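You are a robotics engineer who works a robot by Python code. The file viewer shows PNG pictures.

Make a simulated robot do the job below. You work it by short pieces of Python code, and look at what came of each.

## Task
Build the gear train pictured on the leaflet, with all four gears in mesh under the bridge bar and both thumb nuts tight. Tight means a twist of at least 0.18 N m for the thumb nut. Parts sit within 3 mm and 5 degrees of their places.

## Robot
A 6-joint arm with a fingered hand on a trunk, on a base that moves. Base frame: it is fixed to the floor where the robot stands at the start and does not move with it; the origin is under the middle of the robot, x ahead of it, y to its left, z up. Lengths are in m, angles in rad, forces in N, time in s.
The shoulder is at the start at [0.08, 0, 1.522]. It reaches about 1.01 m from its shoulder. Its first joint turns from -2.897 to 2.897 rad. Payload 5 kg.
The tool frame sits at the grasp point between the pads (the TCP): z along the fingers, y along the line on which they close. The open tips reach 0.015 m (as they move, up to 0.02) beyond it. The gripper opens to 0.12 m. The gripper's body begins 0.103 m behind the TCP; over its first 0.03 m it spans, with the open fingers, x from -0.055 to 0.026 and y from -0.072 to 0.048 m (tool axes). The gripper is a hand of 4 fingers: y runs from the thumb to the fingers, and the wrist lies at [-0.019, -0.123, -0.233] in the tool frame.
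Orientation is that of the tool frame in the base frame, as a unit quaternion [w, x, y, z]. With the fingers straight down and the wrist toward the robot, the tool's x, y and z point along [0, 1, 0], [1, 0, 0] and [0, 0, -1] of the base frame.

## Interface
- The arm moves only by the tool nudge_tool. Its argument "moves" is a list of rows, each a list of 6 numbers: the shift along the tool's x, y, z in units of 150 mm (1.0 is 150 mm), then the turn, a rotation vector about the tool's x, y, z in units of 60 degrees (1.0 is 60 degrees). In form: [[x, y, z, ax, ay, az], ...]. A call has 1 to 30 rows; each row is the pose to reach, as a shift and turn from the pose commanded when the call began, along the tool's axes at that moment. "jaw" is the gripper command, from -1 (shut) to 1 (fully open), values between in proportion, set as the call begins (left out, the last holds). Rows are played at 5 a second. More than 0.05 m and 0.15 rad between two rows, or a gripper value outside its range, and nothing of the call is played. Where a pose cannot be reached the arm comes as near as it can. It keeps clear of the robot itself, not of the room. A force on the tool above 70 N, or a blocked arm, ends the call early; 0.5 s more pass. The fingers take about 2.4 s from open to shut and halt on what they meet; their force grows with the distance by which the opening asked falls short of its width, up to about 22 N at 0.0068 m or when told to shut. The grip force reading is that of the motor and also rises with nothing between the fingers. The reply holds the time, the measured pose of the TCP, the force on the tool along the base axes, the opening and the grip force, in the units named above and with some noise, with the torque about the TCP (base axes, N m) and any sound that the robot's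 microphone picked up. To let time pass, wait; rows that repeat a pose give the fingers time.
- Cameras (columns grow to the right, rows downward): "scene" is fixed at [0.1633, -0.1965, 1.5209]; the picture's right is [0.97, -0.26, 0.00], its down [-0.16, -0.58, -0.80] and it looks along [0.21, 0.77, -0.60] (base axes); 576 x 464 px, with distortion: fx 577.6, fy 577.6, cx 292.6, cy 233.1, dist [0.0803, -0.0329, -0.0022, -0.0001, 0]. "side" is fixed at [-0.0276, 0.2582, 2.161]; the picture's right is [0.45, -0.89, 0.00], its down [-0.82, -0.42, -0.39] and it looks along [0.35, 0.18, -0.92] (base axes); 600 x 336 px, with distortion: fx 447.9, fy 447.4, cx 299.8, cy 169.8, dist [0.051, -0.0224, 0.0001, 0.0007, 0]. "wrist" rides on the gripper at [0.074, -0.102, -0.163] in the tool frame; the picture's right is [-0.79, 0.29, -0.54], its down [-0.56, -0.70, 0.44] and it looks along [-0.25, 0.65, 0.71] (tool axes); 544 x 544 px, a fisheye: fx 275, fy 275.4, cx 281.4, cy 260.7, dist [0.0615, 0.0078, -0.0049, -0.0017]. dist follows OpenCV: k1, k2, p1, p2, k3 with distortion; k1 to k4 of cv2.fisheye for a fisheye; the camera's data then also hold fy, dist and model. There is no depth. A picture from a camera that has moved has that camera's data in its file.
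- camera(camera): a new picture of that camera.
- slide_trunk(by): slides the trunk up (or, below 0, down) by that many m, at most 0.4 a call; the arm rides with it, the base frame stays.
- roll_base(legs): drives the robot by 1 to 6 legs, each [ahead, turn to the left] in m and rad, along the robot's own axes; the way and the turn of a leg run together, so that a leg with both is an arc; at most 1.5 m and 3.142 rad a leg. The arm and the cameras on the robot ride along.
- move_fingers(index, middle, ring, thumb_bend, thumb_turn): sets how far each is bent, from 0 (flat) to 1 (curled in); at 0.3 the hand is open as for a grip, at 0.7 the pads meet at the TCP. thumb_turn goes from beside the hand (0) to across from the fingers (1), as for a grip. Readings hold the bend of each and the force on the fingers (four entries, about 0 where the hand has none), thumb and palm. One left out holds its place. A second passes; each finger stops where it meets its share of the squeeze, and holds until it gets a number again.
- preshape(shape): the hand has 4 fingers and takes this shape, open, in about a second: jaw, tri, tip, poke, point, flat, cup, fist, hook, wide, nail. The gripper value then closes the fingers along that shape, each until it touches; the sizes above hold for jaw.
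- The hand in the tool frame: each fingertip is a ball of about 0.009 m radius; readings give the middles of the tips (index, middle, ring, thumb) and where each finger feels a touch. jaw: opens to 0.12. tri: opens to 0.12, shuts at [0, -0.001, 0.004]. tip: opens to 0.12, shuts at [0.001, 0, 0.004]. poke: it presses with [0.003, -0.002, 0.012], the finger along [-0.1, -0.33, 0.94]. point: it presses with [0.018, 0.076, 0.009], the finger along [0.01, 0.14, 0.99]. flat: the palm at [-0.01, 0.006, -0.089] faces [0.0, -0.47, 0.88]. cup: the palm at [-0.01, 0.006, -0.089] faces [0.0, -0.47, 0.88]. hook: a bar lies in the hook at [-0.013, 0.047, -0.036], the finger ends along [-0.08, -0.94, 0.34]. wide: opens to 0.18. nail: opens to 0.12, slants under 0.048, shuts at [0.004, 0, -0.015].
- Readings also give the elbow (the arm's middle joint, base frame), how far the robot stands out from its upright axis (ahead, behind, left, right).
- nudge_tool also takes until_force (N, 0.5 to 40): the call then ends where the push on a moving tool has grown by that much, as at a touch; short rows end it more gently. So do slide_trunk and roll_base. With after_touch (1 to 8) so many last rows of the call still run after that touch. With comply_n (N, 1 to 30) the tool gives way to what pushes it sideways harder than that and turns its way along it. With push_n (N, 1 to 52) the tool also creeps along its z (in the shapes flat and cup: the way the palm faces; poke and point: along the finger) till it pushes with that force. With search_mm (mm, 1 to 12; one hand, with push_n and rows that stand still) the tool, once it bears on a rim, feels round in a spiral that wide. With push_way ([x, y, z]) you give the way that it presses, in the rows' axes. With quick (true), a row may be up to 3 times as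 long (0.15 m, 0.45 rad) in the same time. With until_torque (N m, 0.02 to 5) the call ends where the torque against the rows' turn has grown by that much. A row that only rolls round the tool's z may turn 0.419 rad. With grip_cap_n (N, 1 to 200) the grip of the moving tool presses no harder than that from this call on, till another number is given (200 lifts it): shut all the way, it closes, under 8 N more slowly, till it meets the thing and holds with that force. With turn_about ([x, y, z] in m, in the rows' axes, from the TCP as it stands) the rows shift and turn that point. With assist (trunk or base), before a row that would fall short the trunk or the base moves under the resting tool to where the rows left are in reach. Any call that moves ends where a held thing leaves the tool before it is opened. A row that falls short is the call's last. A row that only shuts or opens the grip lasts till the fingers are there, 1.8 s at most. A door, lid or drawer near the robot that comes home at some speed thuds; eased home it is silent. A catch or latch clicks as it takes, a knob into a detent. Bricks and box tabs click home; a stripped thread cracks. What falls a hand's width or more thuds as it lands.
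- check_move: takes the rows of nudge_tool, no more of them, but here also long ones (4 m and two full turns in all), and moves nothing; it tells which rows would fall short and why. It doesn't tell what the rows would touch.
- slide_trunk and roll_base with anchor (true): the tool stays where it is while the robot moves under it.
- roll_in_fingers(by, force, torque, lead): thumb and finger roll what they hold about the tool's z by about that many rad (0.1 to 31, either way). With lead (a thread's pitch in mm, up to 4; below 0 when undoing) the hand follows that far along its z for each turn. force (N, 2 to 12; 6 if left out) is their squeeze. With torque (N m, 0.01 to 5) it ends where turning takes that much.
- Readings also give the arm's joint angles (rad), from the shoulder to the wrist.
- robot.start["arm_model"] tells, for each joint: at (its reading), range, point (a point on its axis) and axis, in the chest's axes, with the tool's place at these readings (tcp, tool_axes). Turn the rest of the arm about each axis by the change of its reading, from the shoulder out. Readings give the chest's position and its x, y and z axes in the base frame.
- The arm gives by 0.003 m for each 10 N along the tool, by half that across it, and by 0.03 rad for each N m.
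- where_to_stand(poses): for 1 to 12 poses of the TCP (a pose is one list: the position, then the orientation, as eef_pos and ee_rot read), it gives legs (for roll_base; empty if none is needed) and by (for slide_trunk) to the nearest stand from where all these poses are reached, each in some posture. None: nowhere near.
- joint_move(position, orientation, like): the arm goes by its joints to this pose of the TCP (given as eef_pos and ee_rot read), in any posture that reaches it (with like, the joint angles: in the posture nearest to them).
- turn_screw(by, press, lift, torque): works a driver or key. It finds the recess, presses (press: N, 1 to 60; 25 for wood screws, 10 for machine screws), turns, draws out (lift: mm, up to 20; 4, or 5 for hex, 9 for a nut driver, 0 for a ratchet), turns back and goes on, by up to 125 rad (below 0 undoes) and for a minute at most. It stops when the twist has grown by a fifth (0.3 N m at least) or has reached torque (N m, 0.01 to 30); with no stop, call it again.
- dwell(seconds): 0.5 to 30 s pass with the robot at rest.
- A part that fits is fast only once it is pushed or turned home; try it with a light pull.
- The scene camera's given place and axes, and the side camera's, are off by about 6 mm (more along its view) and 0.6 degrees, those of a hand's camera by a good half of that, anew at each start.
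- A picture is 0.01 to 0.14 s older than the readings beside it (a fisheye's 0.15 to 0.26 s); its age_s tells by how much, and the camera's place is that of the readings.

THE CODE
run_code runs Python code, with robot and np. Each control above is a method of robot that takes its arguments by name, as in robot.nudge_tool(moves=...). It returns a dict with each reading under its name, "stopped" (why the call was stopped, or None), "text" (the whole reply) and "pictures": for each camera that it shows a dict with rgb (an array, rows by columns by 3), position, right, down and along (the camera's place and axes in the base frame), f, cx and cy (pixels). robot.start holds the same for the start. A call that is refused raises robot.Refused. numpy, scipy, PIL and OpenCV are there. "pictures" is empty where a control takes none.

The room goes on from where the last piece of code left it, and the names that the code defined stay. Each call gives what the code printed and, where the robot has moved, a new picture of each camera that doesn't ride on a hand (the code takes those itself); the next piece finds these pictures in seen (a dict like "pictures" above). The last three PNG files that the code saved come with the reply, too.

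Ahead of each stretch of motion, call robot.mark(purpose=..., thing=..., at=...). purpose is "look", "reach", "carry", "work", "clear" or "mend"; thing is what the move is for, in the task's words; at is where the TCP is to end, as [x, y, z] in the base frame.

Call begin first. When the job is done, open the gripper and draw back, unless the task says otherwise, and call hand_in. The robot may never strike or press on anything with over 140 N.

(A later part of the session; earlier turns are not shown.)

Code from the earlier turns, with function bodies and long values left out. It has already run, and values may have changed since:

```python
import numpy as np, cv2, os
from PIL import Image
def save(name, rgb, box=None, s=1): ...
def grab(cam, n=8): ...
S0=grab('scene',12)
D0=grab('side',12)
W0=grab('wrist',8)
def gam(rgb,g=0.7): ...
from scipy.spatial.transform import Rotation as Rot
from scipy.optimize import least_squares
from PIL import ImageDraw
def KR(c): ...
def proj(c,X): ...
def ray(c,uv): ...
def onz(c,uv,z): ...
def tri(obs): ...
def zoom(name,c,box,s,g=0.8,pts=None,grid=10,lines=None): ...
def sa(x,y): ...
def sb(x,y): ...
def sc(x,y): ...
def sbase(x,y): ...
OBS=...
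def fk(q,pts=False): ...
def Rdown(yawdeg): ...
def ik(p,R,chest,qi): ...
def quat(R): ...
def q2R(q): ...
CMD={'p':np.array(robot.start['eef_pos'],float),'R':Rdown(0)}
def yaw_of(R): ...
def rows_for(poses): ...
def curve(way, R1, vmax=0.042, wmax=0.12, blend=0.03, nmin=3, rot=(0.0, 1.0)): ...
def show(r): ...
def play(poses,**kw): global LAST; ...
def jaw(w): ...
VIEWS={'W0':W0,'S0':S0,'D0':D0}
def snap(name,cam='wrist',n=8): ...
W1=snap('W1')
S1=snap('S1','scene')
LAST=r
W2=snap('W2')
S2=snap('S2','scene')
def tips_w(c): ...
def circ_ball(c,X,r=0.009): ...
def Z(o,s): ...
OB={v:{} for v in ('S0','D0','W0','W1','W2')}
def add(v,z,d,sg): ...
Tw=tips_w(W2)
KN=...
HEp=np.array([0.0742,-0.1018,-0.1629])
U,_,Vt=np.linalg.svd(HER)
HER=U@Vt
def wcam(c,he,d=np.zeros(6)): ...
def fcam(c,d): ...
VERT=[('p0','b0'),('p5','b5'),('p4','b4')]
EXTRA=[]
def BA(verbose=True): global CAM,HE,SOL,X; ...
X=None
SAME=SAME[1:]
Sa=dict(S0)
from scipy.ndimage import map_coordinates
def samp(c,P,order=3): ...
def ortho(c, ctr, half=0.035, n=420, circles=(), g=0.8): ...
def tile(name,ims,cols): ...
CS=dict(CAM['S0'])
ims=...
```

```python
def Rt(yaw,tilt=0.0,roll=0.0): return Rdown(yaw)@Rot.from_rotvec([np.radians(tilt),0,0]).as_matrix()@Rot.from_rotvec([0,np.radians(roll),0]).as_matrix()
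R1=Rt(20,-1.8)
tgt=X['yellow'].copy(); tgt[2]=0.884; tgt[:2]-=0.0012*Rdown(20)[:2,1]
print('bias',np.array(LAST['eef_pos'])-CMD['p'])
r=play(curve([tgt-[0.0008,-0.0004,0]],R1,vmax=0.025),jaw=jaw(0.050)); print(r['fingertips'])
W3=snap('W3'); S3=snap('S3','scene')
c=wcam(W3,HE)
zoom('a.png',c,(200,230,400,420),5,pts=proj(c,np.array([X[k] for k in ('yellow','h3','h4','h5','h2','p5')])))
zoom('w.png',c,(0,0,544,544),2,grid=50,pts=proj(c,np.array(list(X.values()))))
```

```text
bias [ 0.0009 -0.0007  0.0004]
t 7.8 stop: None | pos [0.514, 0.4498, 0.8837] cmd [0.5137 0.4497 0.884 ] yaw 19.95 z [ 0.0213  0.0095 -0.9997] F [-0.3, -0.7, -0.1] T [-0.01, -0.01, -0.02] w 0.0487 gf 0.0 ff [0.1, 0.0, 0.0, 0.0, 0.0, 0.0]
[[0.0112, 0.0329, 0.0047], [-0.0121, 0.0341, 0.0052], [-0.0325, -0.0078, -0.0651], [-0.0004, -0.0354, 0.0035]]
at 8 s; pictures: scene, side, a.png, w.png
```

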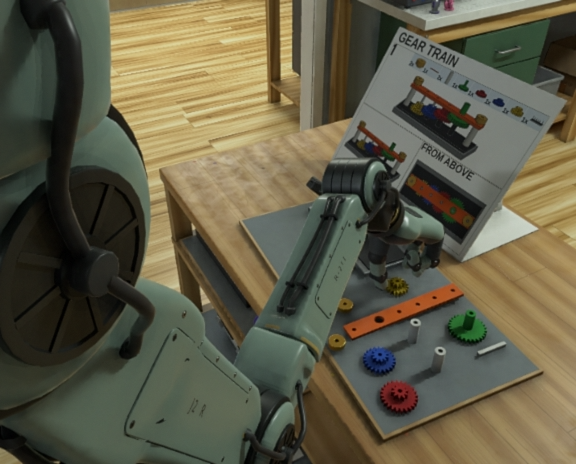

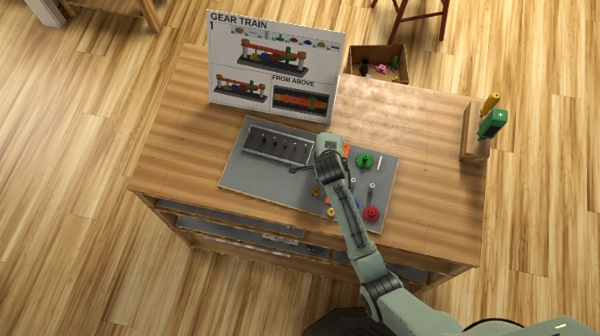

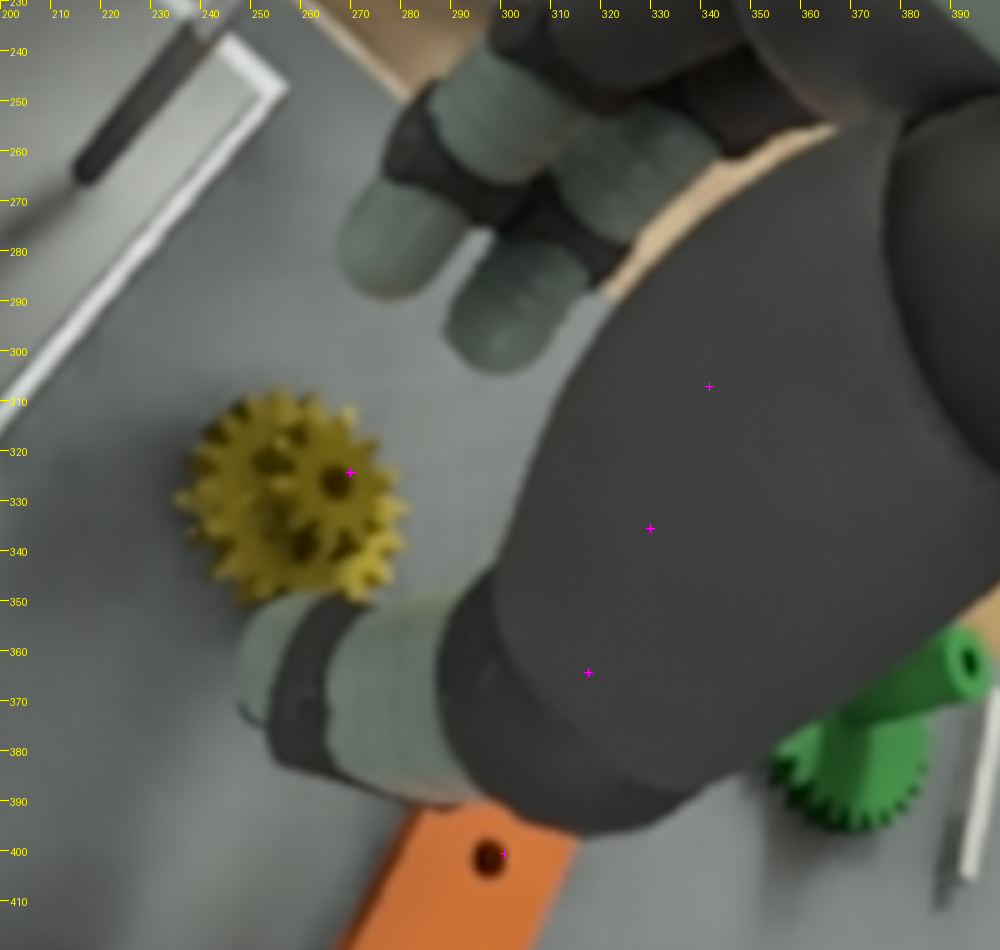

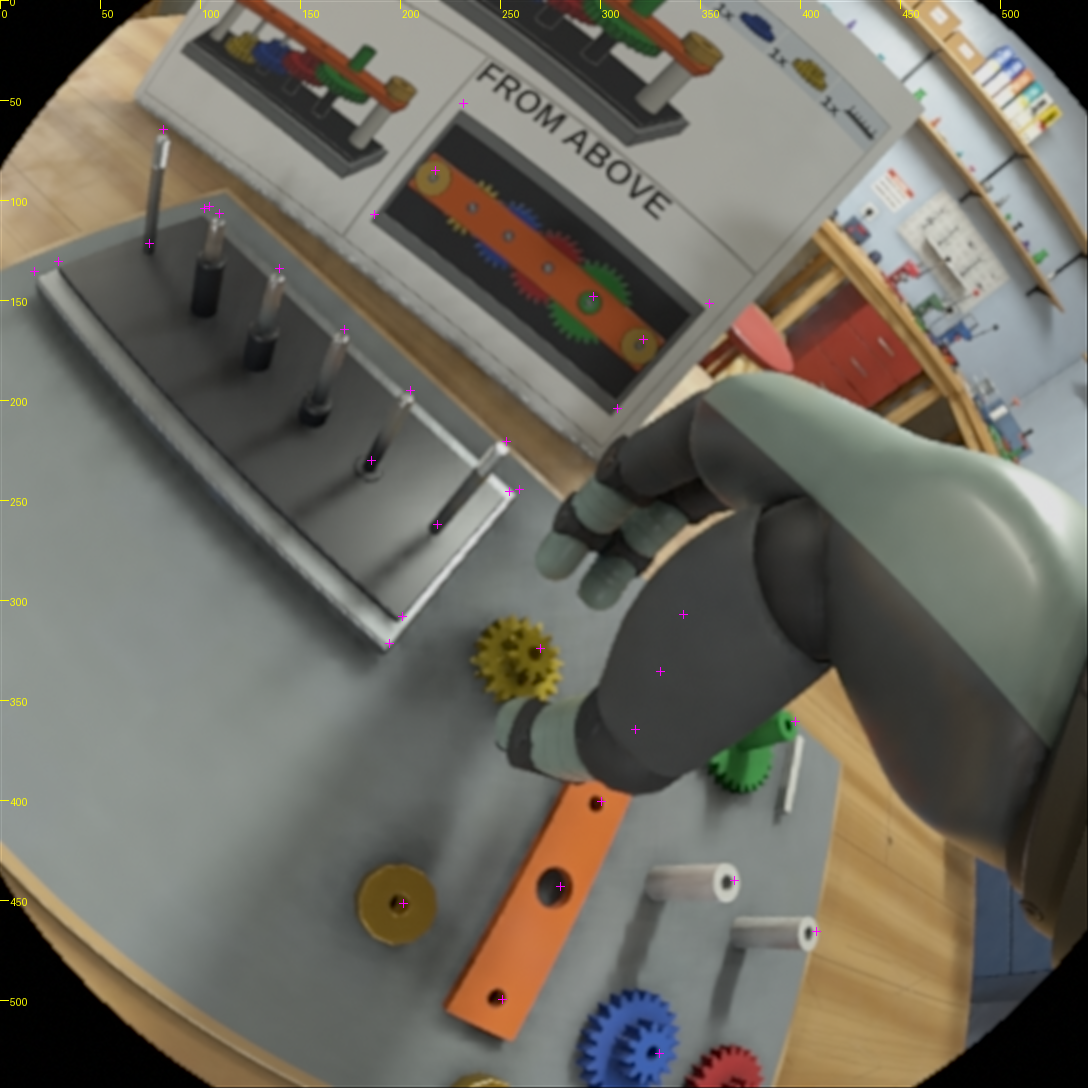

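```python
r=robot.camera(camera='wrist'); print({k:v for k,v in r.items() if k!='pictures'})
Wn=grab('wrist',8)
def toolfromcam(c):
    Rc=KR(c)[1]; R=Rc.T@HER; return c['position']-R@HEp,R
for c in (W3,Wn):
    p,R=toolfromcam(c); print(np.round(p,4),round(yaw_of(R),2),np.round(R[:,2],4),c['age_s'])
print(LAST['eef_pos'],LAST['ee_rot'],LAST['joint angles'],LAST['chest position'])
p,R=fk(np.array(LAST['joint angles'])); print(p+[0,0,1.3912],yaw_of(R),R[:,2])
print(np.abs(Wn['rgb']-W3['rgb']).mean())
g=lambda c:cv2.cvtColor(c['rgb'].astype(np.float32),cv2.COLOR_RGB2GRAY)
print(cv2.phaseCorrelate(g(W3)[100:330,20:260].astype(np.float64),g(Wn)[100:330,20:260].astype(np.float64)))
```

```text
{'stopped': None, 'text': 'taken', 'taken': ''}
[0.5137 0.4503 0.8837] 20.05 [ 0.0239  0.009  -0.9997] 0.227
[0.5137 0.4503 0.8837] 20.05 [ 0.0239  0.009  -0.9997] 0.227
[0.514, 0.4498, 0.8837] [0.006, 0.574, 0.819, 0.01] [-0.881, 0.34, 0.0, 1.62, -0.326, -1.368, 0.501] [-0.0005, -0.0006, 1.3914]
[0.51345266 0.44967757 0.88404282] 19.99901359977348 [ 0.02416427  0.01269141 -0.99962754]
6.869461217966046
((-0.0020279714397588577, 0.005091769776029764), 1.0099641182219836)
at 8 s; pictures: none, as the robot has not moved
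```

```python
W3['rgb']=(W3['rgb']+Wn['rgb'])/2
zoom('a.png',W3,(10,55,270,335),4)
zoom('b.png',W3,(170,340,420,544),5)
zoom('c.png',W3,(180,40,370,220),6)
```

```text
at 8 s; pictures: a.png, b.png, c.png
```

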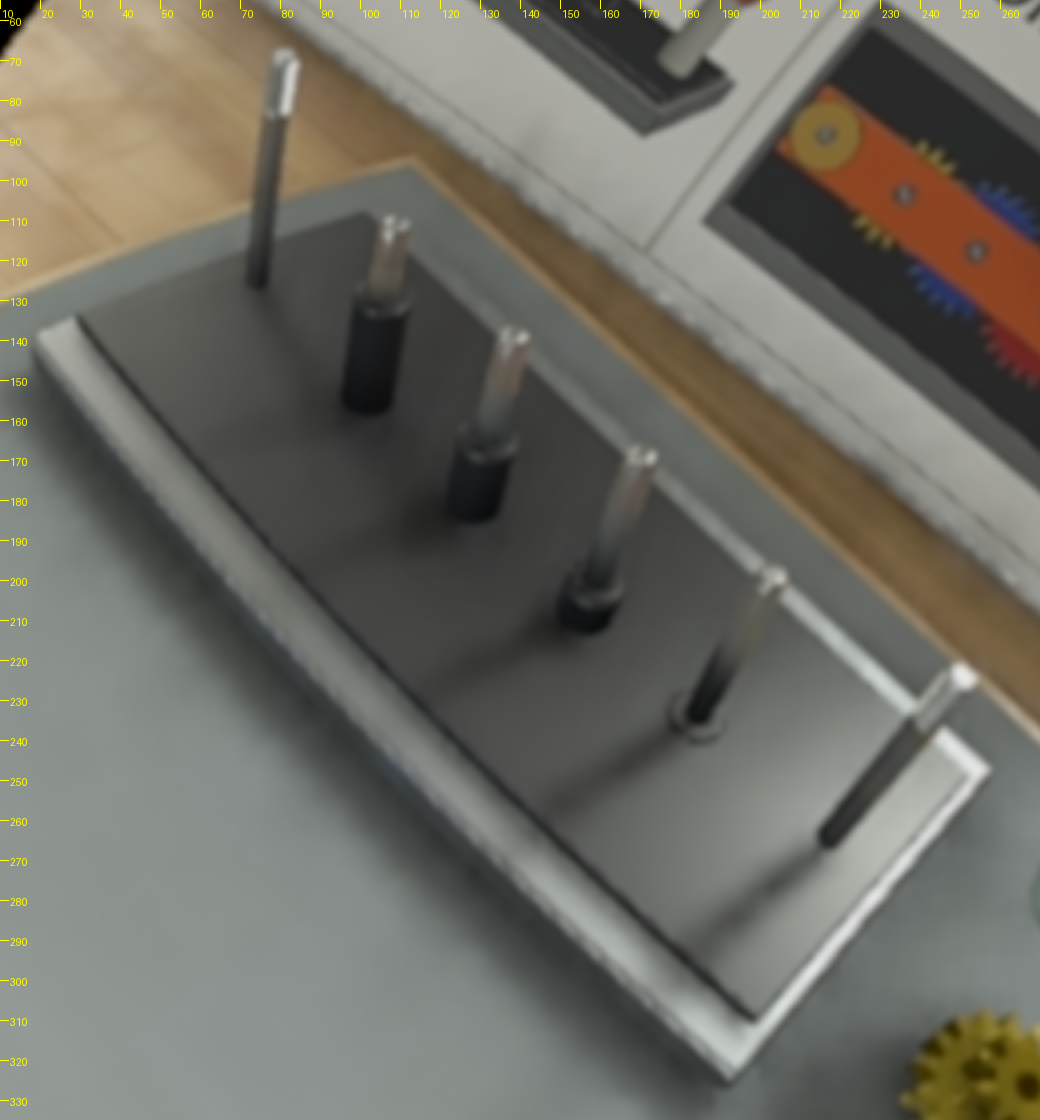

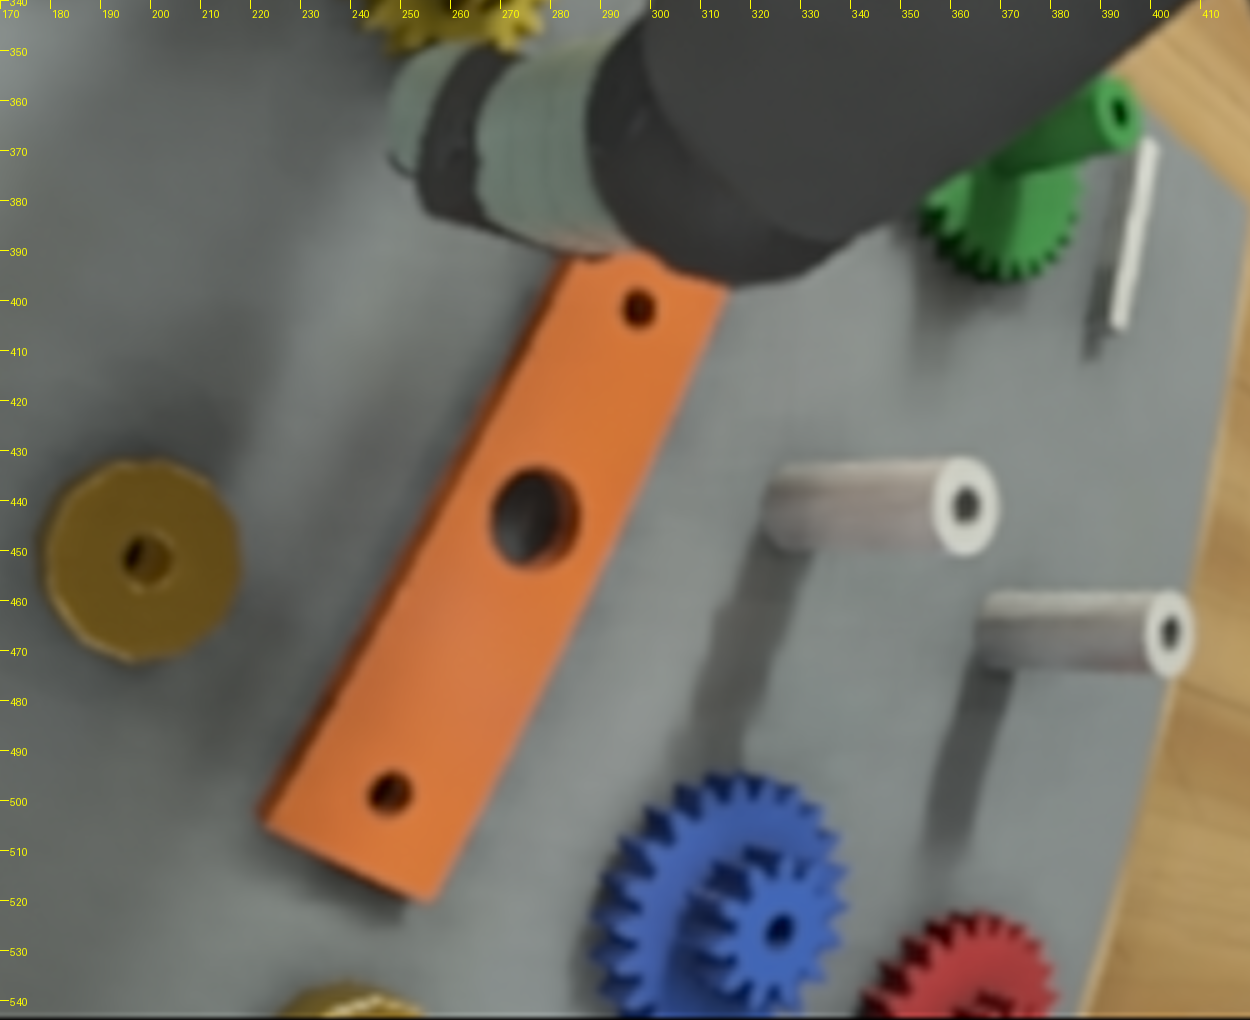

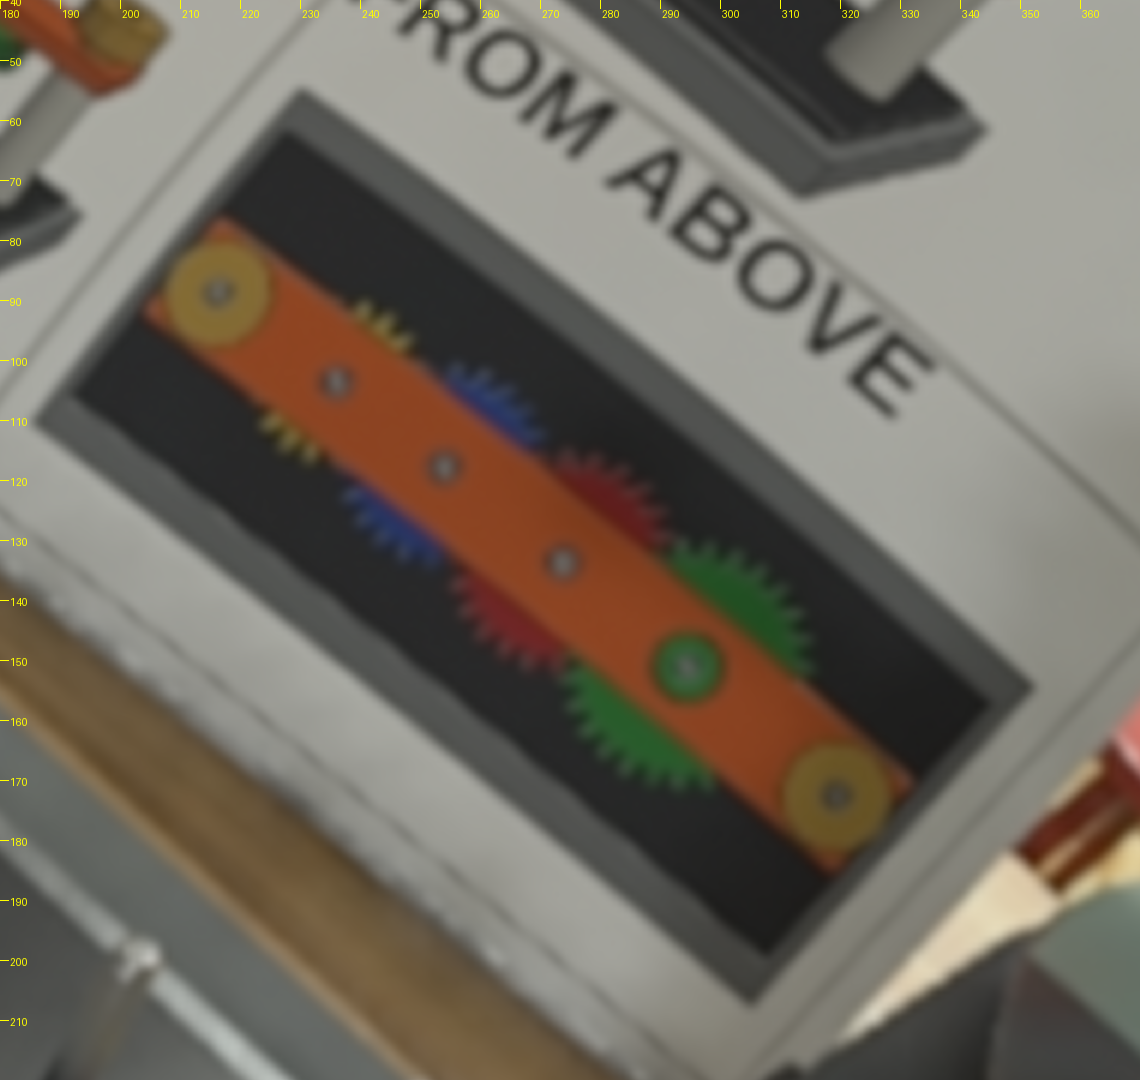

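```python
add('W3',Z((10,55),4),dict(p0=(286,58),p1=(394,222),p2=(514,336),p3=(641,456),p4=(772,578),p5=(963,675),b0=(257,284),b5=(829,838),b4=(699,715),iA=(78,314),iB=(757,1020),iC=(969,774),iD=(368,210)),0.45)
add('W3',Z((10,55),4),dict(cA=(33,340),cB=(733,1079),cC=(991,769)),0.9)
add('W3',Z((170,340),5),dict(h2=(639,308),h1=(536,519),h0=(390,793),nut1=(144,562),sp1=(966,505),sp2=(1170,633),green=(1120,112),blue=(780,930)),0.4)
add('W3',Z((200,230),5),dict(yellow=(337,483)),0.4)
add('W3',Z((180,40),6),dict(LL=(218,292),LR=(836,795),LH=(688,666),TL=(301,87),TR=(1036,688),BR=(751,1006),BL=(33,424)),0.5)
for k in ('BL','BR','iB'): OB['W1'].pop(k)
def fuse(c,rd=None):
    # mean of the TCP reading and of the pose implied by the camera's data
    if 'fused' in c: return
    p,R=toolfromcam(c); ps=[c['tcp']]; Rs=[c['R'],R]; ps.append(p); w=[2,1]
    c['tcp']=np.average(ps,0,weights=w); c['R']=Rot.from_matrix(Rs).mean().as_matrix(); c['fused']=1
for c in (W0,W1,W2,W3): fuse(c)
BA()
```

```text
cost 61.31784021796387 432 he [-0.9  3.4  1.2  2.5 -1.  -0.1] sd [0.8 1.  1.2 1.6 1.8 1.9]
S [-6.7  0.5 -1.3 10.  -3.6 -1.1] D [-2.6 -2.3  5.5  2.1 -2.2 -1.2]
W0 [-0.  -0.1 -0.  -0.2  0.2 -0.2]
W1 [-0.1 -0.2  0.1 -0.6  0.2  0.5]
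W2 [ 0.2  0.3 -2.4  0.4  0.2 -0.7]
W3 [ 0.1  0.   2.   0.4 -0.5  0.3]
BL [0.6175 0.6869 0.866 ] [1.6 1.6 1.8] {'S0': [0.1, 0.1], 'W0': [-0.2, 0.3], 'W2': [-0.7, 0.2], 'W3': [0.4, -0.3]}
BR [0.6649 0.5103 0.8662] [1.5 1.1 1.7] {'S0': [0.1, 0.1], 'W0': [0.1, 0.3], 'W2': [-0.9, 0.3], 'W3': [0.4, -0.4]}
LH [0.6714 0.5659 0.9018] [1.4 1.1 1.6] {'S0': [0.0, -0.1], 'W0': [-0.0, -0.1], 'W1': [0.0, -0.1], 'W2': [-0.2, 0.1], 'W3': [0.1, 0.1]}
LL [0.6412 0.6794 0.9018] [1.5 1.4 1.7] {'S0': [0.0, -0.1], 'W0': [-0.3, -0.5], 'W1': [0.3, 0.3], 'W2': [-0.2, 0.4], 'W3': [-0.0, -0.2]}
LR [0.6811 0.5298 0.9018] [1.4 1.  1.6] {'S0': [0.1, -0.0], 'W0': [-0.0, 0.2], 'W1': [-0.4, -0.0], 'W2': [0.0, -0.1], 'W3': [0.1, 0.1]}
TL [0.6568 0.6973 0.9379] [1.6 1.6 1.7] {'S0': [-0.1, -0.2], 'W1': [-0.1, -0.2], 'W2': [-0.1, 0.1], 'W3': [0.2, 0.2]}
TR [0.7047 0.5209 0.9379] [1.5 1.  1.5] {'S0': [0.0, -0.1], 'W0': [-0.1, -0.0], 'W1': [0.1, -0.0], 'W2': [0.2, 0.6], 'W3': [-0.2, -0.2]}
b0 [0.4877 0.6956 0.8643] [1.  1.1 1.4] {'S0': [-0.1, 0.3], 'D0': [-0.3, -0.3], 'W2': [0.4, 0.7], 'W3': [0.2, -0.4]}
b4 [0.5128 0.5485 0.8653] [1.  0.9 1.5] {'S0': [0.2, 0.5], 'D0': [-0.6, -0.9], 'W3': [-0.3, -0.2]}
b5 [0.5188 0.513  0.8643] [1.  0.9 1.4] {'S0': [0.3, 0.1], 'D0': [0.0, -0.4], 'W0': [-0.5, 0.2], 'W2': [0.3, -0.3], 'W3': [-0.3, 0.1]}
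blue [0.4274 0.31   0.8666] [1.2 1.  1.3] {'S0': [0.1, -0.1], 'D0': [0.0, 0.1], 'W1': [-0.0, 0.0], 'W2': [-0.1, -0.3], 'W3': [0.1, 0.3]}
cA [0.4362 0.703  0.8598] [1.2 1.3 1.5] {'S0': [-0.0, -0.3], 'D0': [0.1, 0.2], 'W0': [0.5, 0.3], 'W2': [-0.0, -0.2], 'W3': [-0.3, -0.4]}
cB [0.4726 0.4887 0.8598] [1.2 0.9 1.5] {'S0': [-0.0, 0.1], 'D0': [-0.0, 0.5], 'W0': [-0.4, 1.0], 'W2': [0.5, 0.0], 'W3': [-0.1, -0.6]}
cC [0.57   0.5054 0.8598] [1.3 1.  1.5] {'S0': [-0.2, 0.1], 'D0': [0.0, -0.2], 'W2': [0.1, -0.1], 'W3': [0.0, 0.0]}
cD [0.5312 0.7215 0.8598] [1.4 1.6 1.5] {'S0': [0.5, 0.1], 'D0': [-0.4, -0.2], 'W2': [-0.3, 0.3]}
green [0.5823 0.3342 0.8868] [1.2 0.9 1.4] {'S0': [-0.1, 0.1], 'D0': [0.0, -0.0], 'W1': [0.0, -0.1], 'W3': [0.1, 0.0]}
h0 [0.4123 0.3749 0.8561] [1.1 0.9 1.4] {'S0': [0.1, 0.0], 'D0': [0.1, -0.2], 'W1': [-0.1, 0.1], 'W2': [-0.2, -0.3], 'W3': [0.1, 0.1]}
h1 [0.4563 0.3826 0.8581] [1.1 0.9 1.4] {'S0': [-0.2, -0.0], 'D0': [-0.1, -0.0], 'W1': [0.2, 0.0], 'W2': [0.1, 0.3], 'W3': [-0.1, -0.1]}
h2 [0.4928 0.389  0.8598] [1.1 0.9 1.4] {'S0': [0.0, 0.0], 'D0': [0.1, -0.1], 'W1': [0.0, -0.1], 'W2': [0.2, -0.0], 'W3': [-0.1, 0.1]}
h3 [0.5273 0.395  0.862 ] [1.1 0.9 1.5] {'S0': [-0.0, -0.0], 'D0': [0.1, -0.0], 'W1': [-0.1, -0.2]}
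h4 [0.5591 0.4006 0.8631] [1.1 0.9 1.5] {'S0': [0.0, 0.0], 'D0': [0.0, -0.1], 'W1': [0.0, 0.0]}
h5 [0.5946 0.4068 0.8651] [1.1 0.9 1.5] {'S0': [0.1, -0.2], 'D0': [0.1, 0.4], 'W1': [-0.2, 0.0], 'W2': [-0.0, -0.0]}
iA [0.4463 0.7002 0.8643] [1.1 1.2 1.4] {'S0': [0.1, 0.0], 'W1': [0.1, 0.0], 'W2': [0.0, -0.5], 'W3': [-0.1, 0.6]}
iB [0.4815 0.4933 0.8643] [1.1 0.9 1.4] {'S0': [-0.6, -0.8], 'W2': [-0.1, -0.0], 'W3': [0.2, 0.1]}
iC [0.5595 0.5069 0.8643] [1.1 0.9 1.4] {'S0': [-0.4, -0.4], 'W1': [0.5, 0.3], 'W2': [-0.2, -0.2], 'W3': [0.0, 0.0]}
iD [0.5245 0.7144 0.8643] [1.1 1.2 1.4] {'W1': [-0.2, 0.1], 'W2': [0.4, -0.1], 'W3': [-0.3, 0.0]}
nut1 [0.4143 0.4257 0.8623] [1.1 0.9 1.4] {'S0': [-0.3, -0.0], 'D0': [-0.1, -0.1], 'W1': [0.1, 0.2], 'W2': [-0.1, 0.2], 'W3': [0.2, -0.3]}
nut2 [0.377  0.3547 0.8624] [1.2 0.9 1.4] {'S0': [0.2, 0.0], 'D0': [-0.0, 0.2], 'W1': [0.1, -0.0], 'W2': [-0.2, 0.0]}
p0 [0.4878 0.6955 0.9218] [1.  1.1 1.3] {'S0': [0.1, 0.5], 'D0': [0.3, 0.5], 'W0': [-0.2, 0.1], 'W2': [-0.2, -0.3], 'W3': [-0.5, -0.4]}
p1 [0.4953 0.6515 0.9091] [1.  1.  1.3] {'S0': [-0.1, 0.2], 'D0': [-0.2, -0.1], 'W1': [-0.2, -0.2], 'W2': [-0.0, 0.2], 'W3': [0.3, 0.4]}
p2 [0.5015 0.6148 0.909 ] [1.  1.  1.3] {'S0': [0.3, 0.1], 'D0': [-0.4, 0.1], 'W1': [-0.1, -0.0], 'W2': [-0.0, 0.1], 'W3': [0.0, -0.1]}
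p3 [0.5074 0.5804 0.909 ] [1.  0.9 1.3] {'S0': [-0.2, 0.4], 'D0': [0.1, 0.1], 'W1': [-0.1, -0.2], 'W2': [0.1, -0.2], 'W3': [0.2, -0.1]}
p4 [0.5128 0.5486 0.909 ] [1.  0.9 1.3] {'S0': [0.0, 0.2], 'D0': [-0.4, -0.1], 'W0': [0.3, -0.2], 'W1': [0.1, 0.2], 'W2': [0.1, 0.3], 'W3': [0.0, -0.3]}
p5 [0.5189 0.513  0.9219] [1.  0.8 1.3] {'S0': [0.1, -0.3], 'D0': [0.1, -0.0], 'W0': [1.2, -1.3], 'W1': [0.1, 0.1], 'W2': [-0.2, 0.1], 'W3': [-0.2, 0.5]}
red [0.4294 0.2441 0.8666] [1.2 1.1 1.4] {'S0': [0.1, -0.0], 'D0': [0.1, -0.0], 'W1': [-0.1, 0.2], 'W2': [-0.1, -0.1]}
sp1 [0.4922 0.3361 0.8891] [1.1 0.9 1.3] {'S0': [-0.1, 0.0], 'D0': [-0.0, 0.0], 'W1': [0.1, -0.0], 'W2': [0.0, -0.2], 'W3': [0.1, 0.1]}
sp2 [0.5022 0.2771 0.8891] [1.2 1.  1.3] {'S0': [-0.0, 0.1], 'D0': [0.0, 0.0], 'W1': [-0.0, -0.1], 'W2': [-0.1, -0.0], 'W3': [0.1, -0.0]}
yellow [0.5153 0.4498 0.8666] [1.1 0.8 1.4] {'S0': [-0.0, 0.0], 'D0': [0.1, 0.0], 'W1': [-0.0, -0.1], 'W2': [0.0, 0.2], 'W3': [-0.0, -0.1]}
at 8 s; pictures: none, as the robot has not moved
```

```python
r=robot.dwell(seconds=0.5); LAST=r; show(r)
W4=snap('W4',n=10); fuse(W4)
print(cv2.phaseCorrelate(g(W3)[100:330,20:260].astype(np.float64),g(W4)[100:330,20:260].astype(np.float64)))
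print(W4['tcp'],W4['R'][:,2],W4['age_s'])
```

```text
t 8.3 stop: None | pos [0.514, 0.4497, 0.8839] cmd [0.5137 0.4497 0.884 ] yaw 19.95 z [ 0.0213  0.0095 -0.9997] F [-1.1, -0.9, -0.1] T [0.03, -0.02, -0.01] w 0.0487 gf 0.2 ff [0.0, 0.0, 0.1, 0.1, 0.0, 0.0]
   >> mean force: [0.02, -0.34, 0.41]
((0.27009614164254003, -1.1534602879275724), 0.5008725760690418)
[0.51389879 0.44986244 0.88389228] [ 0.02281456  0.00939423 -0.99969558] 0.202
at 8 s; pictures: scene, side
```

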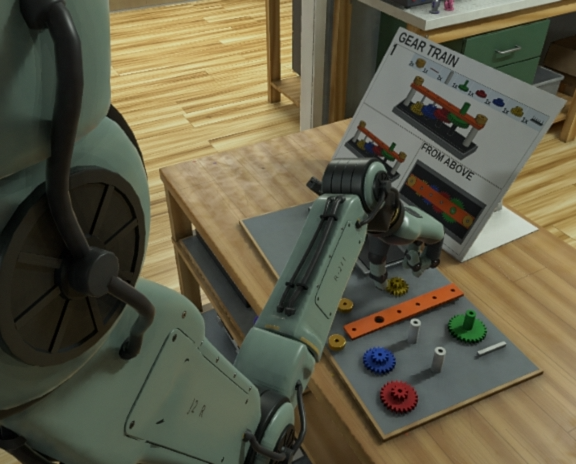

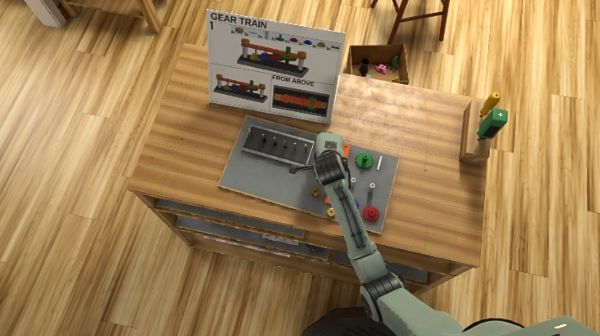

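```python
def track(a,b,uv,guess=None,h=7):
    A=a['rgb'].astype(np.float32); B=b['rgb'].astype(np.float32)
    yy,xx=np.mgrid[-h:h+1,-h:h+1]; w=np.exp(-(xx**2+yy**2)/(2*(h*0.55)**2))
    s=lambda I,u:np.stack([map_coordinates(I[...,k],[u[1]+yy,u[0]+xx],order=1,mode='nearest') for k in range(3)],-1)
    T=s(A,uv); T=T-T.mean((0,1))
    def f(u):
        Q=s(B,u); Q=Q-Q.mean((0,1)); k=(Q*T).sum()/(Q*Q).sum(); return ((k*Q-T)*w[...,None]).ravel()
    g0=np.array(uv if guess is None else guess,float)
    cands=[g0+[i,j] for i in range(-3,4) for j in range(-3,4)]; u0=min(cands,key=lambda u:(f(u)**2).sum())
    return least_squares(f,u0,diff_step=None,x_scale=1,jac='3-point').x
OB['W4']={k:(track(W3,W4,uv),sg) for k,(uv,sg) in OB['W3'].items()}
print({k:np.round(OB['W4'][k][0]-OB['W3'][k][0],1).tolist() for k in OB['W4']})
del OB['W3']
LOOSE={'W1':(0.002,0.003),'W2':(0.001,0.0012)}
import inspect
def BA(verbose=True,show_keys=None):
    global HE,CAM,X,SOL
    wv=[v for v in OB if v[0]=='W']; names=sorted({k for v in OB for k in OB[v] if sum(k in OB[u] for u in OB)>=2})
    X1={k:(X[k] if k in X else tri([(wcam(VIEWS[v],HE) if v[0]=='W' else CAM[v],OB[v][k][0]) for v in OB if k in OB[v]])[0]) for k in names}
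    def un(x):
        he=x[:6]; cams={'S0':fcam(S0,x[6:12]),'D0':fcam(D0,x[12:18])}
        for i,v in enumerate(wv): cams[v]=wcam(VIEWS[v],he,x[18+6*i:24+6*i])
        P=dict(zip(names,x[18+6*len(wv):].reshape(-1,3))); return he,cams,P
    KS={v:[k for k in OB[v] if k in X1] for v in OB}; UV={v:np.array([OB[v][k][0] for k in KS[v]]) for v in OB}; SG={v:np.array([OB[v][k][1] for k in KS[v]])[:,None] for v in OB}
    def f(x):
        he,cams,P=un(x); r=[he[:3]/0.0025,he[3:]/0.005,x[6:9]/0.005,x[9:12]/0.009,x[12:15]/0.005,x[15:18]/0.009]
        for i,v in enumerate(wv):
            a,b=LOOSE.get(v,(0.0003,0.001)); r+= [x[18+6*i:21+6*i]/a,x[21+6*i:24+6*i]/b]
        for v in OB:
            if KS[v]: r.append(((proj(cams[v],np.array([P[k] for k in KS[v]]))-UV[v])/SG[v]).ravel())
        for v,p,uv,sg in KN:
            if v[-1]=='t': c=cams[v[:-1]]; r.append((proj(c,c['tcp']+c['R']@p)[0]-uv)/sg)
            else: r.append((proj(cams[v],p)[0]-uv)/sg)
        for g_ in SAME:
            z=np.array([P[k][2] for k in g_ if k in P]); r.append((z-z.mean())/0.0002)
        for a,b in VERT:
            if a in P and b in P: r.append((P[a]-P[b])[:2]/0.0002)
        for g_ in (['p%d'%i for i in range(6)],['h%d'%i for i in range(6)]):
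            d=(P[g_[5]]-P[g_[0]])[:2]; d/=np.linalg.norm(d)
            r.append(np.array([(P[k]-P[g_[0]])[:2]@[-d[1],d[0]] for k in g_[1:5]])/0.0001)
        r.append(np.array([np.linalg.norm((P['p%d'%i]-P['p0'])[:2])-np.linalg.norm((P['h%d'%i]-P['h0'])) for i in range(1,6)])/0.0002)
        for e in EXTRA: r.append(np.atleast_1d(e(he,cams,P)))
        return np.concatenate(r)
    x0=np.r_[SOL.x[:18],np.zeros(6*len(wv)),np.concatenate([X1[k] for k in names])]
    s=least_squares(f,x0,loss='soft_l1',f_scale=2,x_scale=0.001,ftol=1e-6); HE,CAM,X=un(s.x); SOL=s
    C=np.linalg.inv(s.jac.T@s.jac); sd=np.sqrt(np.diag(C))
    print('cost',s.cost,len(s.fun),'he',np.round(HE*1000,1),'sd',np.round(sd[:6]*1000,1)); print('S',np.round(s.x[6:12]*1000,1),'D',np.round(s.x[12:18]*1000,1))
    for i,v in enumerate(wv): print(v,np.round(s.x[18+6*i:24+6*i]*1000,1))
    for j,k in enumerate(names):
        res={v:np.round(proj(CAM[v],X[k])[0]-OB[v][k][0],1).tolist() for v in OB if k in OB[v]}
        big={v:e for v,e in res.items() if np.hypot(*e)>2.5*OB[v][k][1]}
        if verbose or big or (show_keys and k in show_keys): print(k,np.round(X[k],4),np.round(sd[18+6*len(wv)+3*j:][:3]*1000,1),res if verbose else big)
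MAIN=['yellow','blue','red','green','sp1','sp2','nut1','nut2','h0','h5','b5']+['p%d'%i for i in range(6)]
BA(False,MAIN)
```

```text
{'p0': [0.2, -3.0], 'p1': [0.3, -3.1], 'p2': [0.4, -3.5], 'p3': [1.0, -3.4], 'p4': [1.0, -3.2], 'p5': [1.2, -3.2], 'b0': [0.0, -2.4], 'b5': [0.9, -2.2], 'b4': [0.7, -2.4], 'iA': [-0.2, -2.7], 'iB': [1.0, -2.0], 'iC': [1.1, -1.9], 'iD': [-0.2, -2.2], 'cA': [-0.1, -2.7], 'cB': [0.8, -1.9], 'cC': [1.1, -1.9], 'h2': [1.7, -0.9], 'h1': [1.6, -0.0], 'h0': [1.8, 0.3], 'nut1': [1.0, -0.0], 'sp1': [2.7, -0.8], 'sp2': [2.7, -0.7], 'green': [2.0, -1.4], 'blue': [2.5, 0.3], 'yellow': [1.4, -1.6], 'LL': [0.5, -2.0], 'LR': [1.0, -1.7], 'LH': [0.9, -2.0], 'TL': [0.5, -2.0], 'TR': [1.0, -1.9], 'BR': [0.9, -1.8], 'BL': [0.4, -1.9]}
cost 45.78084233916725 432 he [-1.4  3.2  1.9  0.6 -1.3 -1.5] sd [0.8 1.  1.2 1.5 1.7 2.1]
S [-6.1  1.8 -2.9  9.  -3.8 -0.4] D [-1.8 -2.   3.7  1.8 -2.  -1. ]
W0 [-0.  -0.   0.  -0.2  0.1 -0.1]
W1 [-0.1 -0.2  0.6 -0.8  0.8  1.2]
W2 [ 0.3  0.6 -1.7 -0.2  0.6 -0.2]
W4 [ 0.  -0.   0.1  0.4 -0.5  0.1]
b5 [0.5188 0.5131 0.8653] [1.1 0.9 1.4] {}
blue [0.4278 0.3106 0.8673] [1.2 1.  1.3] {}
green [0.5823 0.3348 0.8876] [1.3 0.9 1.3] {}
h0 [0.4127 0.3753 0.8568] [1.1 0.9 1.3] {}
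h5 [0.5944 0.4072 0.8661] [1.2 0.9 1.4] {}
nut1 [0.4146 0.4259 0.863 ] [1.1 0.9 1.3] {}
nut2 [0.3775 0.3552 0.863 ] [1.1 1.  1.3] {}
p0 [0.4879 0.6952 0.9225] [1.  1.1 1.3] {}
p1 [0.4953 0.6514 0.91  ] [1.  1.1 1.3] {}
p2 [0.5016 0.6147 0.91  ] [1.  1.  1.3] {}
p3 [0.5074 0.5802 0.9099] [1.  0.9 1.3] {}
p4 [0.5128 0.5486 0.9099] [1.  0.9 1.3] {}
p5 [0.5189 0.5131 0.9226] [1.  0.9 1.3] {'W0': [1.2, -1.4]}
red [0.4298 0.2449 0.8673] [1.2 1.1 1.3] {}
sp1 [0.4923 0.3367 0.8898] [1.1 0.9 1.3] {}
sp2 [0.5024 0.2778 0.8898] [1.2 1.  1.3] {}
yellow [0.5155 0.4501 0.8673] [1.1 0.8 1.3] {}
at 8 s; pictures: none, as the robot has not moved
```

```python
def meas(r=None):
    r=r or LAST; return np.array(r['eef_pos'],float),q2R(r['ee_rot'])
def sync():
    CMD['p']=meas()[0]
p=np.array([0.5150,0.4500,0])
poses=[(np.r_[p[:2],z],CMD['R']) for z in (0.879,0.874,0.870,0.8675,0.866,0.865,0.864,0.863,0.862,0.861,0.860)]
r=play(poses,until_force=2.0)
print(r['text'])
```

```text
t 10.6 stop: stopped in row 9: the force on the tool changed by as much as was asked; the commanded pose now lies on the row's line, as far along as the tool got | pos [0.5161, 0.4507, 0.8656] cmd [0.515 0.45  0.86 ] yaw 19.95 z [ 0.0285  0.0093 -0.9996] F [0.0, 0.1, 0.9] T [0.02, 0.03, -0.01] w 0.05 gf 0.0 ff [0.0, 0.0, 0.0, 0.0, 0.5, 0.0]
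   >> touch: [-, -, -, [0.0051, -0.0402, 0.0152]]
   >> stopped in row 9: the force on the tool changed by as much as was asked; the commanded pose now lies on the row's line, as far along as the tool got
time: 10.6
eef_pos: [0.5161, 0.4507, 0.8656]
ee_rot: [0.009, 0.574, 0.819, 0.012]
force: [0.0, 0.1, 0.9]
torque: [0.02, 0.03, -0.01]
grip_width: 0.05
grip_force: 0.0
shape: tri
bend: [0.53, 0.54, 0.95, 0.53, 1.0]
finger forces: [0.0, 0.0, 0.0, 0.0, 0.5, 0.0]
fingertips: [[0.0112, 0.0329, 0.0047], [-0.0121, 0.0341, 0.0052], [-0.0325, -0.0078, -0.0651], [-0.0004, -0.0354, 0.0035]]
touch: [-, -, -, [0.0051, -0.0402, 0.0152]]
joint angles: [-0.88, 0.332, 0.0, 1.574, -0.332, -1.316, 0.517]
elbow: [0.1899, 0.1308, 1.0175]
joints allow a turn about the tool's z of: [1.745, -2.269]
trunk travel left (down, up): [-0.671, 0.169]
robot x, y, heading: [-0.0007, 0.0024, 0.003]
stands out: [0.595, 0.296, 0.496, 0.338]
chest position: [-0.0006, -0.0008, 1.3914]
chest axes: [[1.0, 0.0, 0.0], [0.0, 1.0, -0.0001], [0.0, 0.0001, 1.0]]
stopped in row 9: the force on the tool changed by as much as was asked; the commanded pose now lies on the row's line, as far along as the tool got
at 11 s; pictures: scene, side
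```

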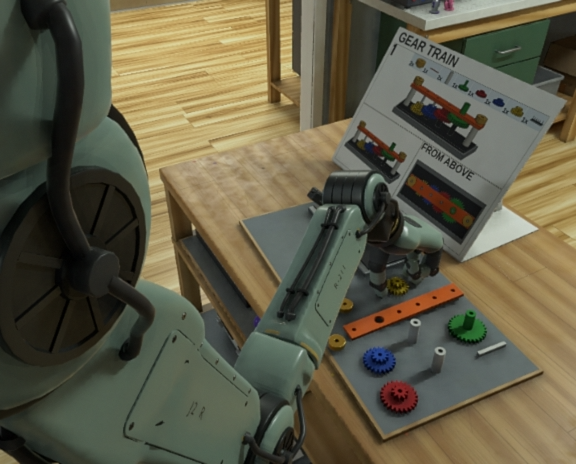

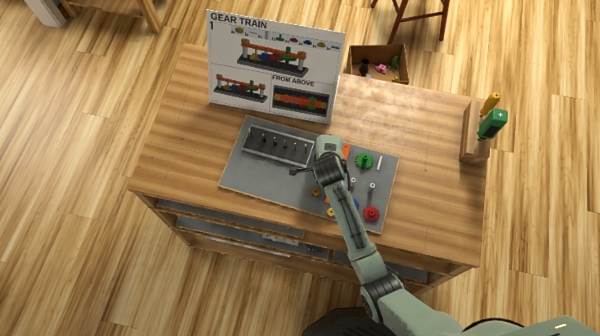

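```python
ZM=0.8492
CMD['p']=np.array([0.5150,0.4500,0.8656])
r=play([(CMD['p']+[0,0,0.0005],CMD['R'])]*4,jaw=-1,grip_cap_n=8); print(r['fingertips'],r['bend'])
W5=snap('W5'); fuse(W5); S5=snap('S5','scene')
c=wcam(W5,HE); cs=fcam(S5,SOL.x[6:12])
zoom('a.png',c,(220,250,340,390),7,pts=proj(c,X['yellow']))
zoom('b.png',cs,(360,240,440,310),10,pts=proj(cs,X['yellow']))
```

```text
t 12.7 stop: None | pos [0.5152, 0.4494, 0.8671] cmd [0.515  0.45   0.8661] yaw 19.95 z [ 0.0285  0.0093 -0.9996] F [-0.5, -0.4, 3.8] T [-0.02, 0.08, 0.04] w 0.0274 gf 5.2 ff [1.2, 1.4, 0.0, 0.0, 4.3, 0.0]
   >> mean force: [-0.68, -0.34, 2.24]
   >> touch: [[0.0102, 0.0159, 0.0104], [-0.006, 0.017, 0.0132], -, [0.0013, -0.0195, 0.0098]]
[[0.011, 0.0196, 0.0035], [-0.011, 0.0204, 0.0033], [-0.0334, -0.0071, -0.0721], [-0.0016, -0.0248, 0.0029]] [0.63, 0.62, 0.99, 0.6, 1.0]
at 13 s; pictures: scene, side, a.png, b.png
```

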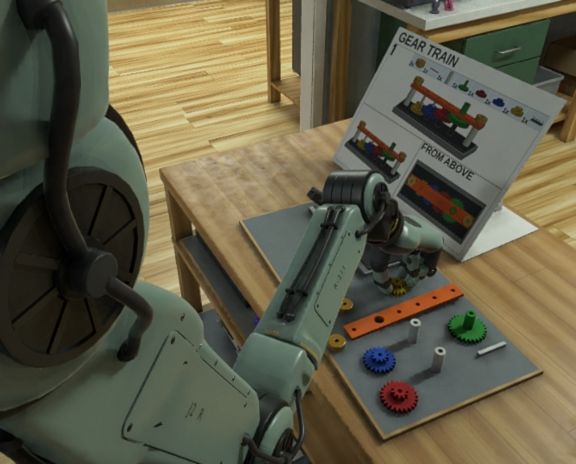

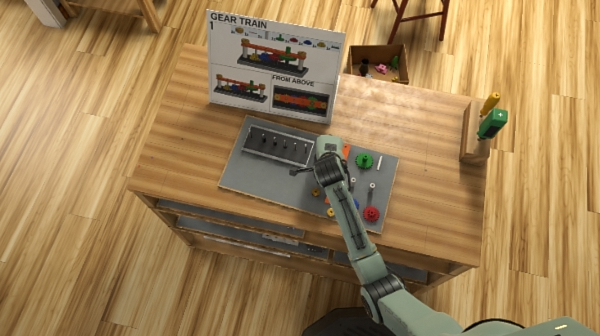

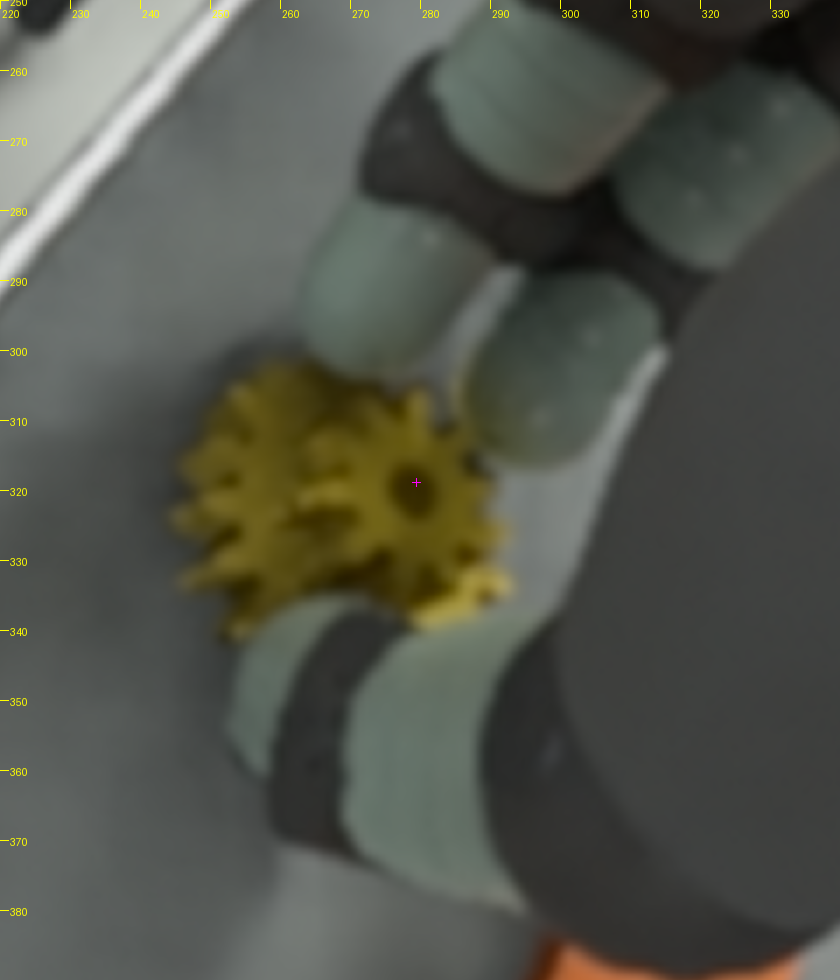

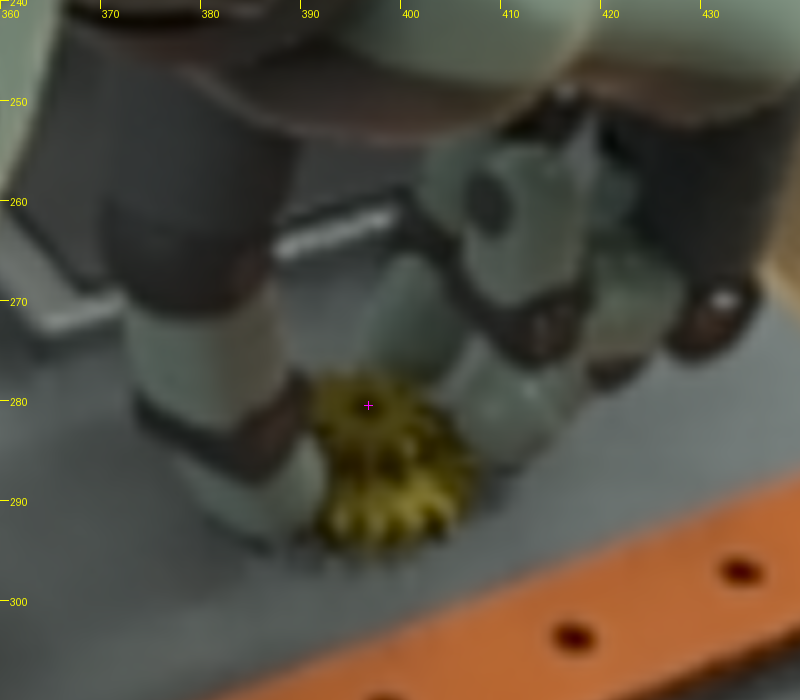

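```python
robot.mark(purpose='mend',thing='yellow gear',at=[0.515,0.450,0.873])
p=np.array([0.5148,0.4502,0.8727])
r=play([(CMD['p'],CMD['R']),((CMD['p']+p)/2,CMD['R']),(p,CMD['R'])],jaw=jaw(0.032)); print(r['fingertips'],r['bend'])
r=play([(p,CMD['R'])]*3,jaw=-1,grip_cap_n=8); print(r['fingertips'],r['bend'])
W5=snap('W5'); fuse(W5); S5=snap('S5','scene')
c=wcam(W5,HE); cs=fcam(S5,SOL.x[6:12])
zoom('a.png',c,(220,250,340,390),7,pts=proj(c,X['yellow']))
zoom('b.png',cs,(360,240,440,310),10,pts=proj(cs,X['yellow']))
```

```text
t 14.2 stop: None | pos [0.5175, 0.4501, 0.8727] cmd [0.5148 0.4502 0.8727] yaw 19.95 z [ 0.0297  0.011  -0.9995] F [0.2, -0.4, -0.1] T [-0.02, 0.0, 0.01] w 0.0326 gf 0.1 ff [0.0, 0.0, 0.1, 0.1, 0.1, 0.0]
[[0.0106, 0.0238, 0.0048], [-0.0111, 0.0241, 0.0041], [-0.0335, -0.0081, -0.0685], [0.0004, -0.0257, 0.0035]] [0.6, 0.6, 0.96, 0.59, 1.0]
t 15.9 stop: None | pos [0.5174, 0.4501, 0.873] cmd [0.5148 0.4502 0.8727] yaw 19.95 z [ 0.0297  0.011  -0.9995] F [-0.8, -0.3, 1.2] T [-0.02, -0.01, -0.01] w 0.0155 gf 5.3 ff [2.0, 2.3, 0.0, 0.1, 3.8, 0.1]
   >> mean force: [-0.04, -0.25, 0.54]
   >> touch: [[0.0092, 0.0088, 0.0072], [-0.0069, 0.0096, 0.0074], -, [0.0007, -0.0106, 0.0072]]
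[[0.0109, 0.0156, 0.0042], [-0.0111, 0.0145, 0.0037], [-0.0326, -0.0071, -0.0709], [0.0, -0.0172, 0.0034]] [0.66, 0.66, 0.98, 0.65, 1.0]
at 16 s; pictures: scene, side, a.png, b.png
```

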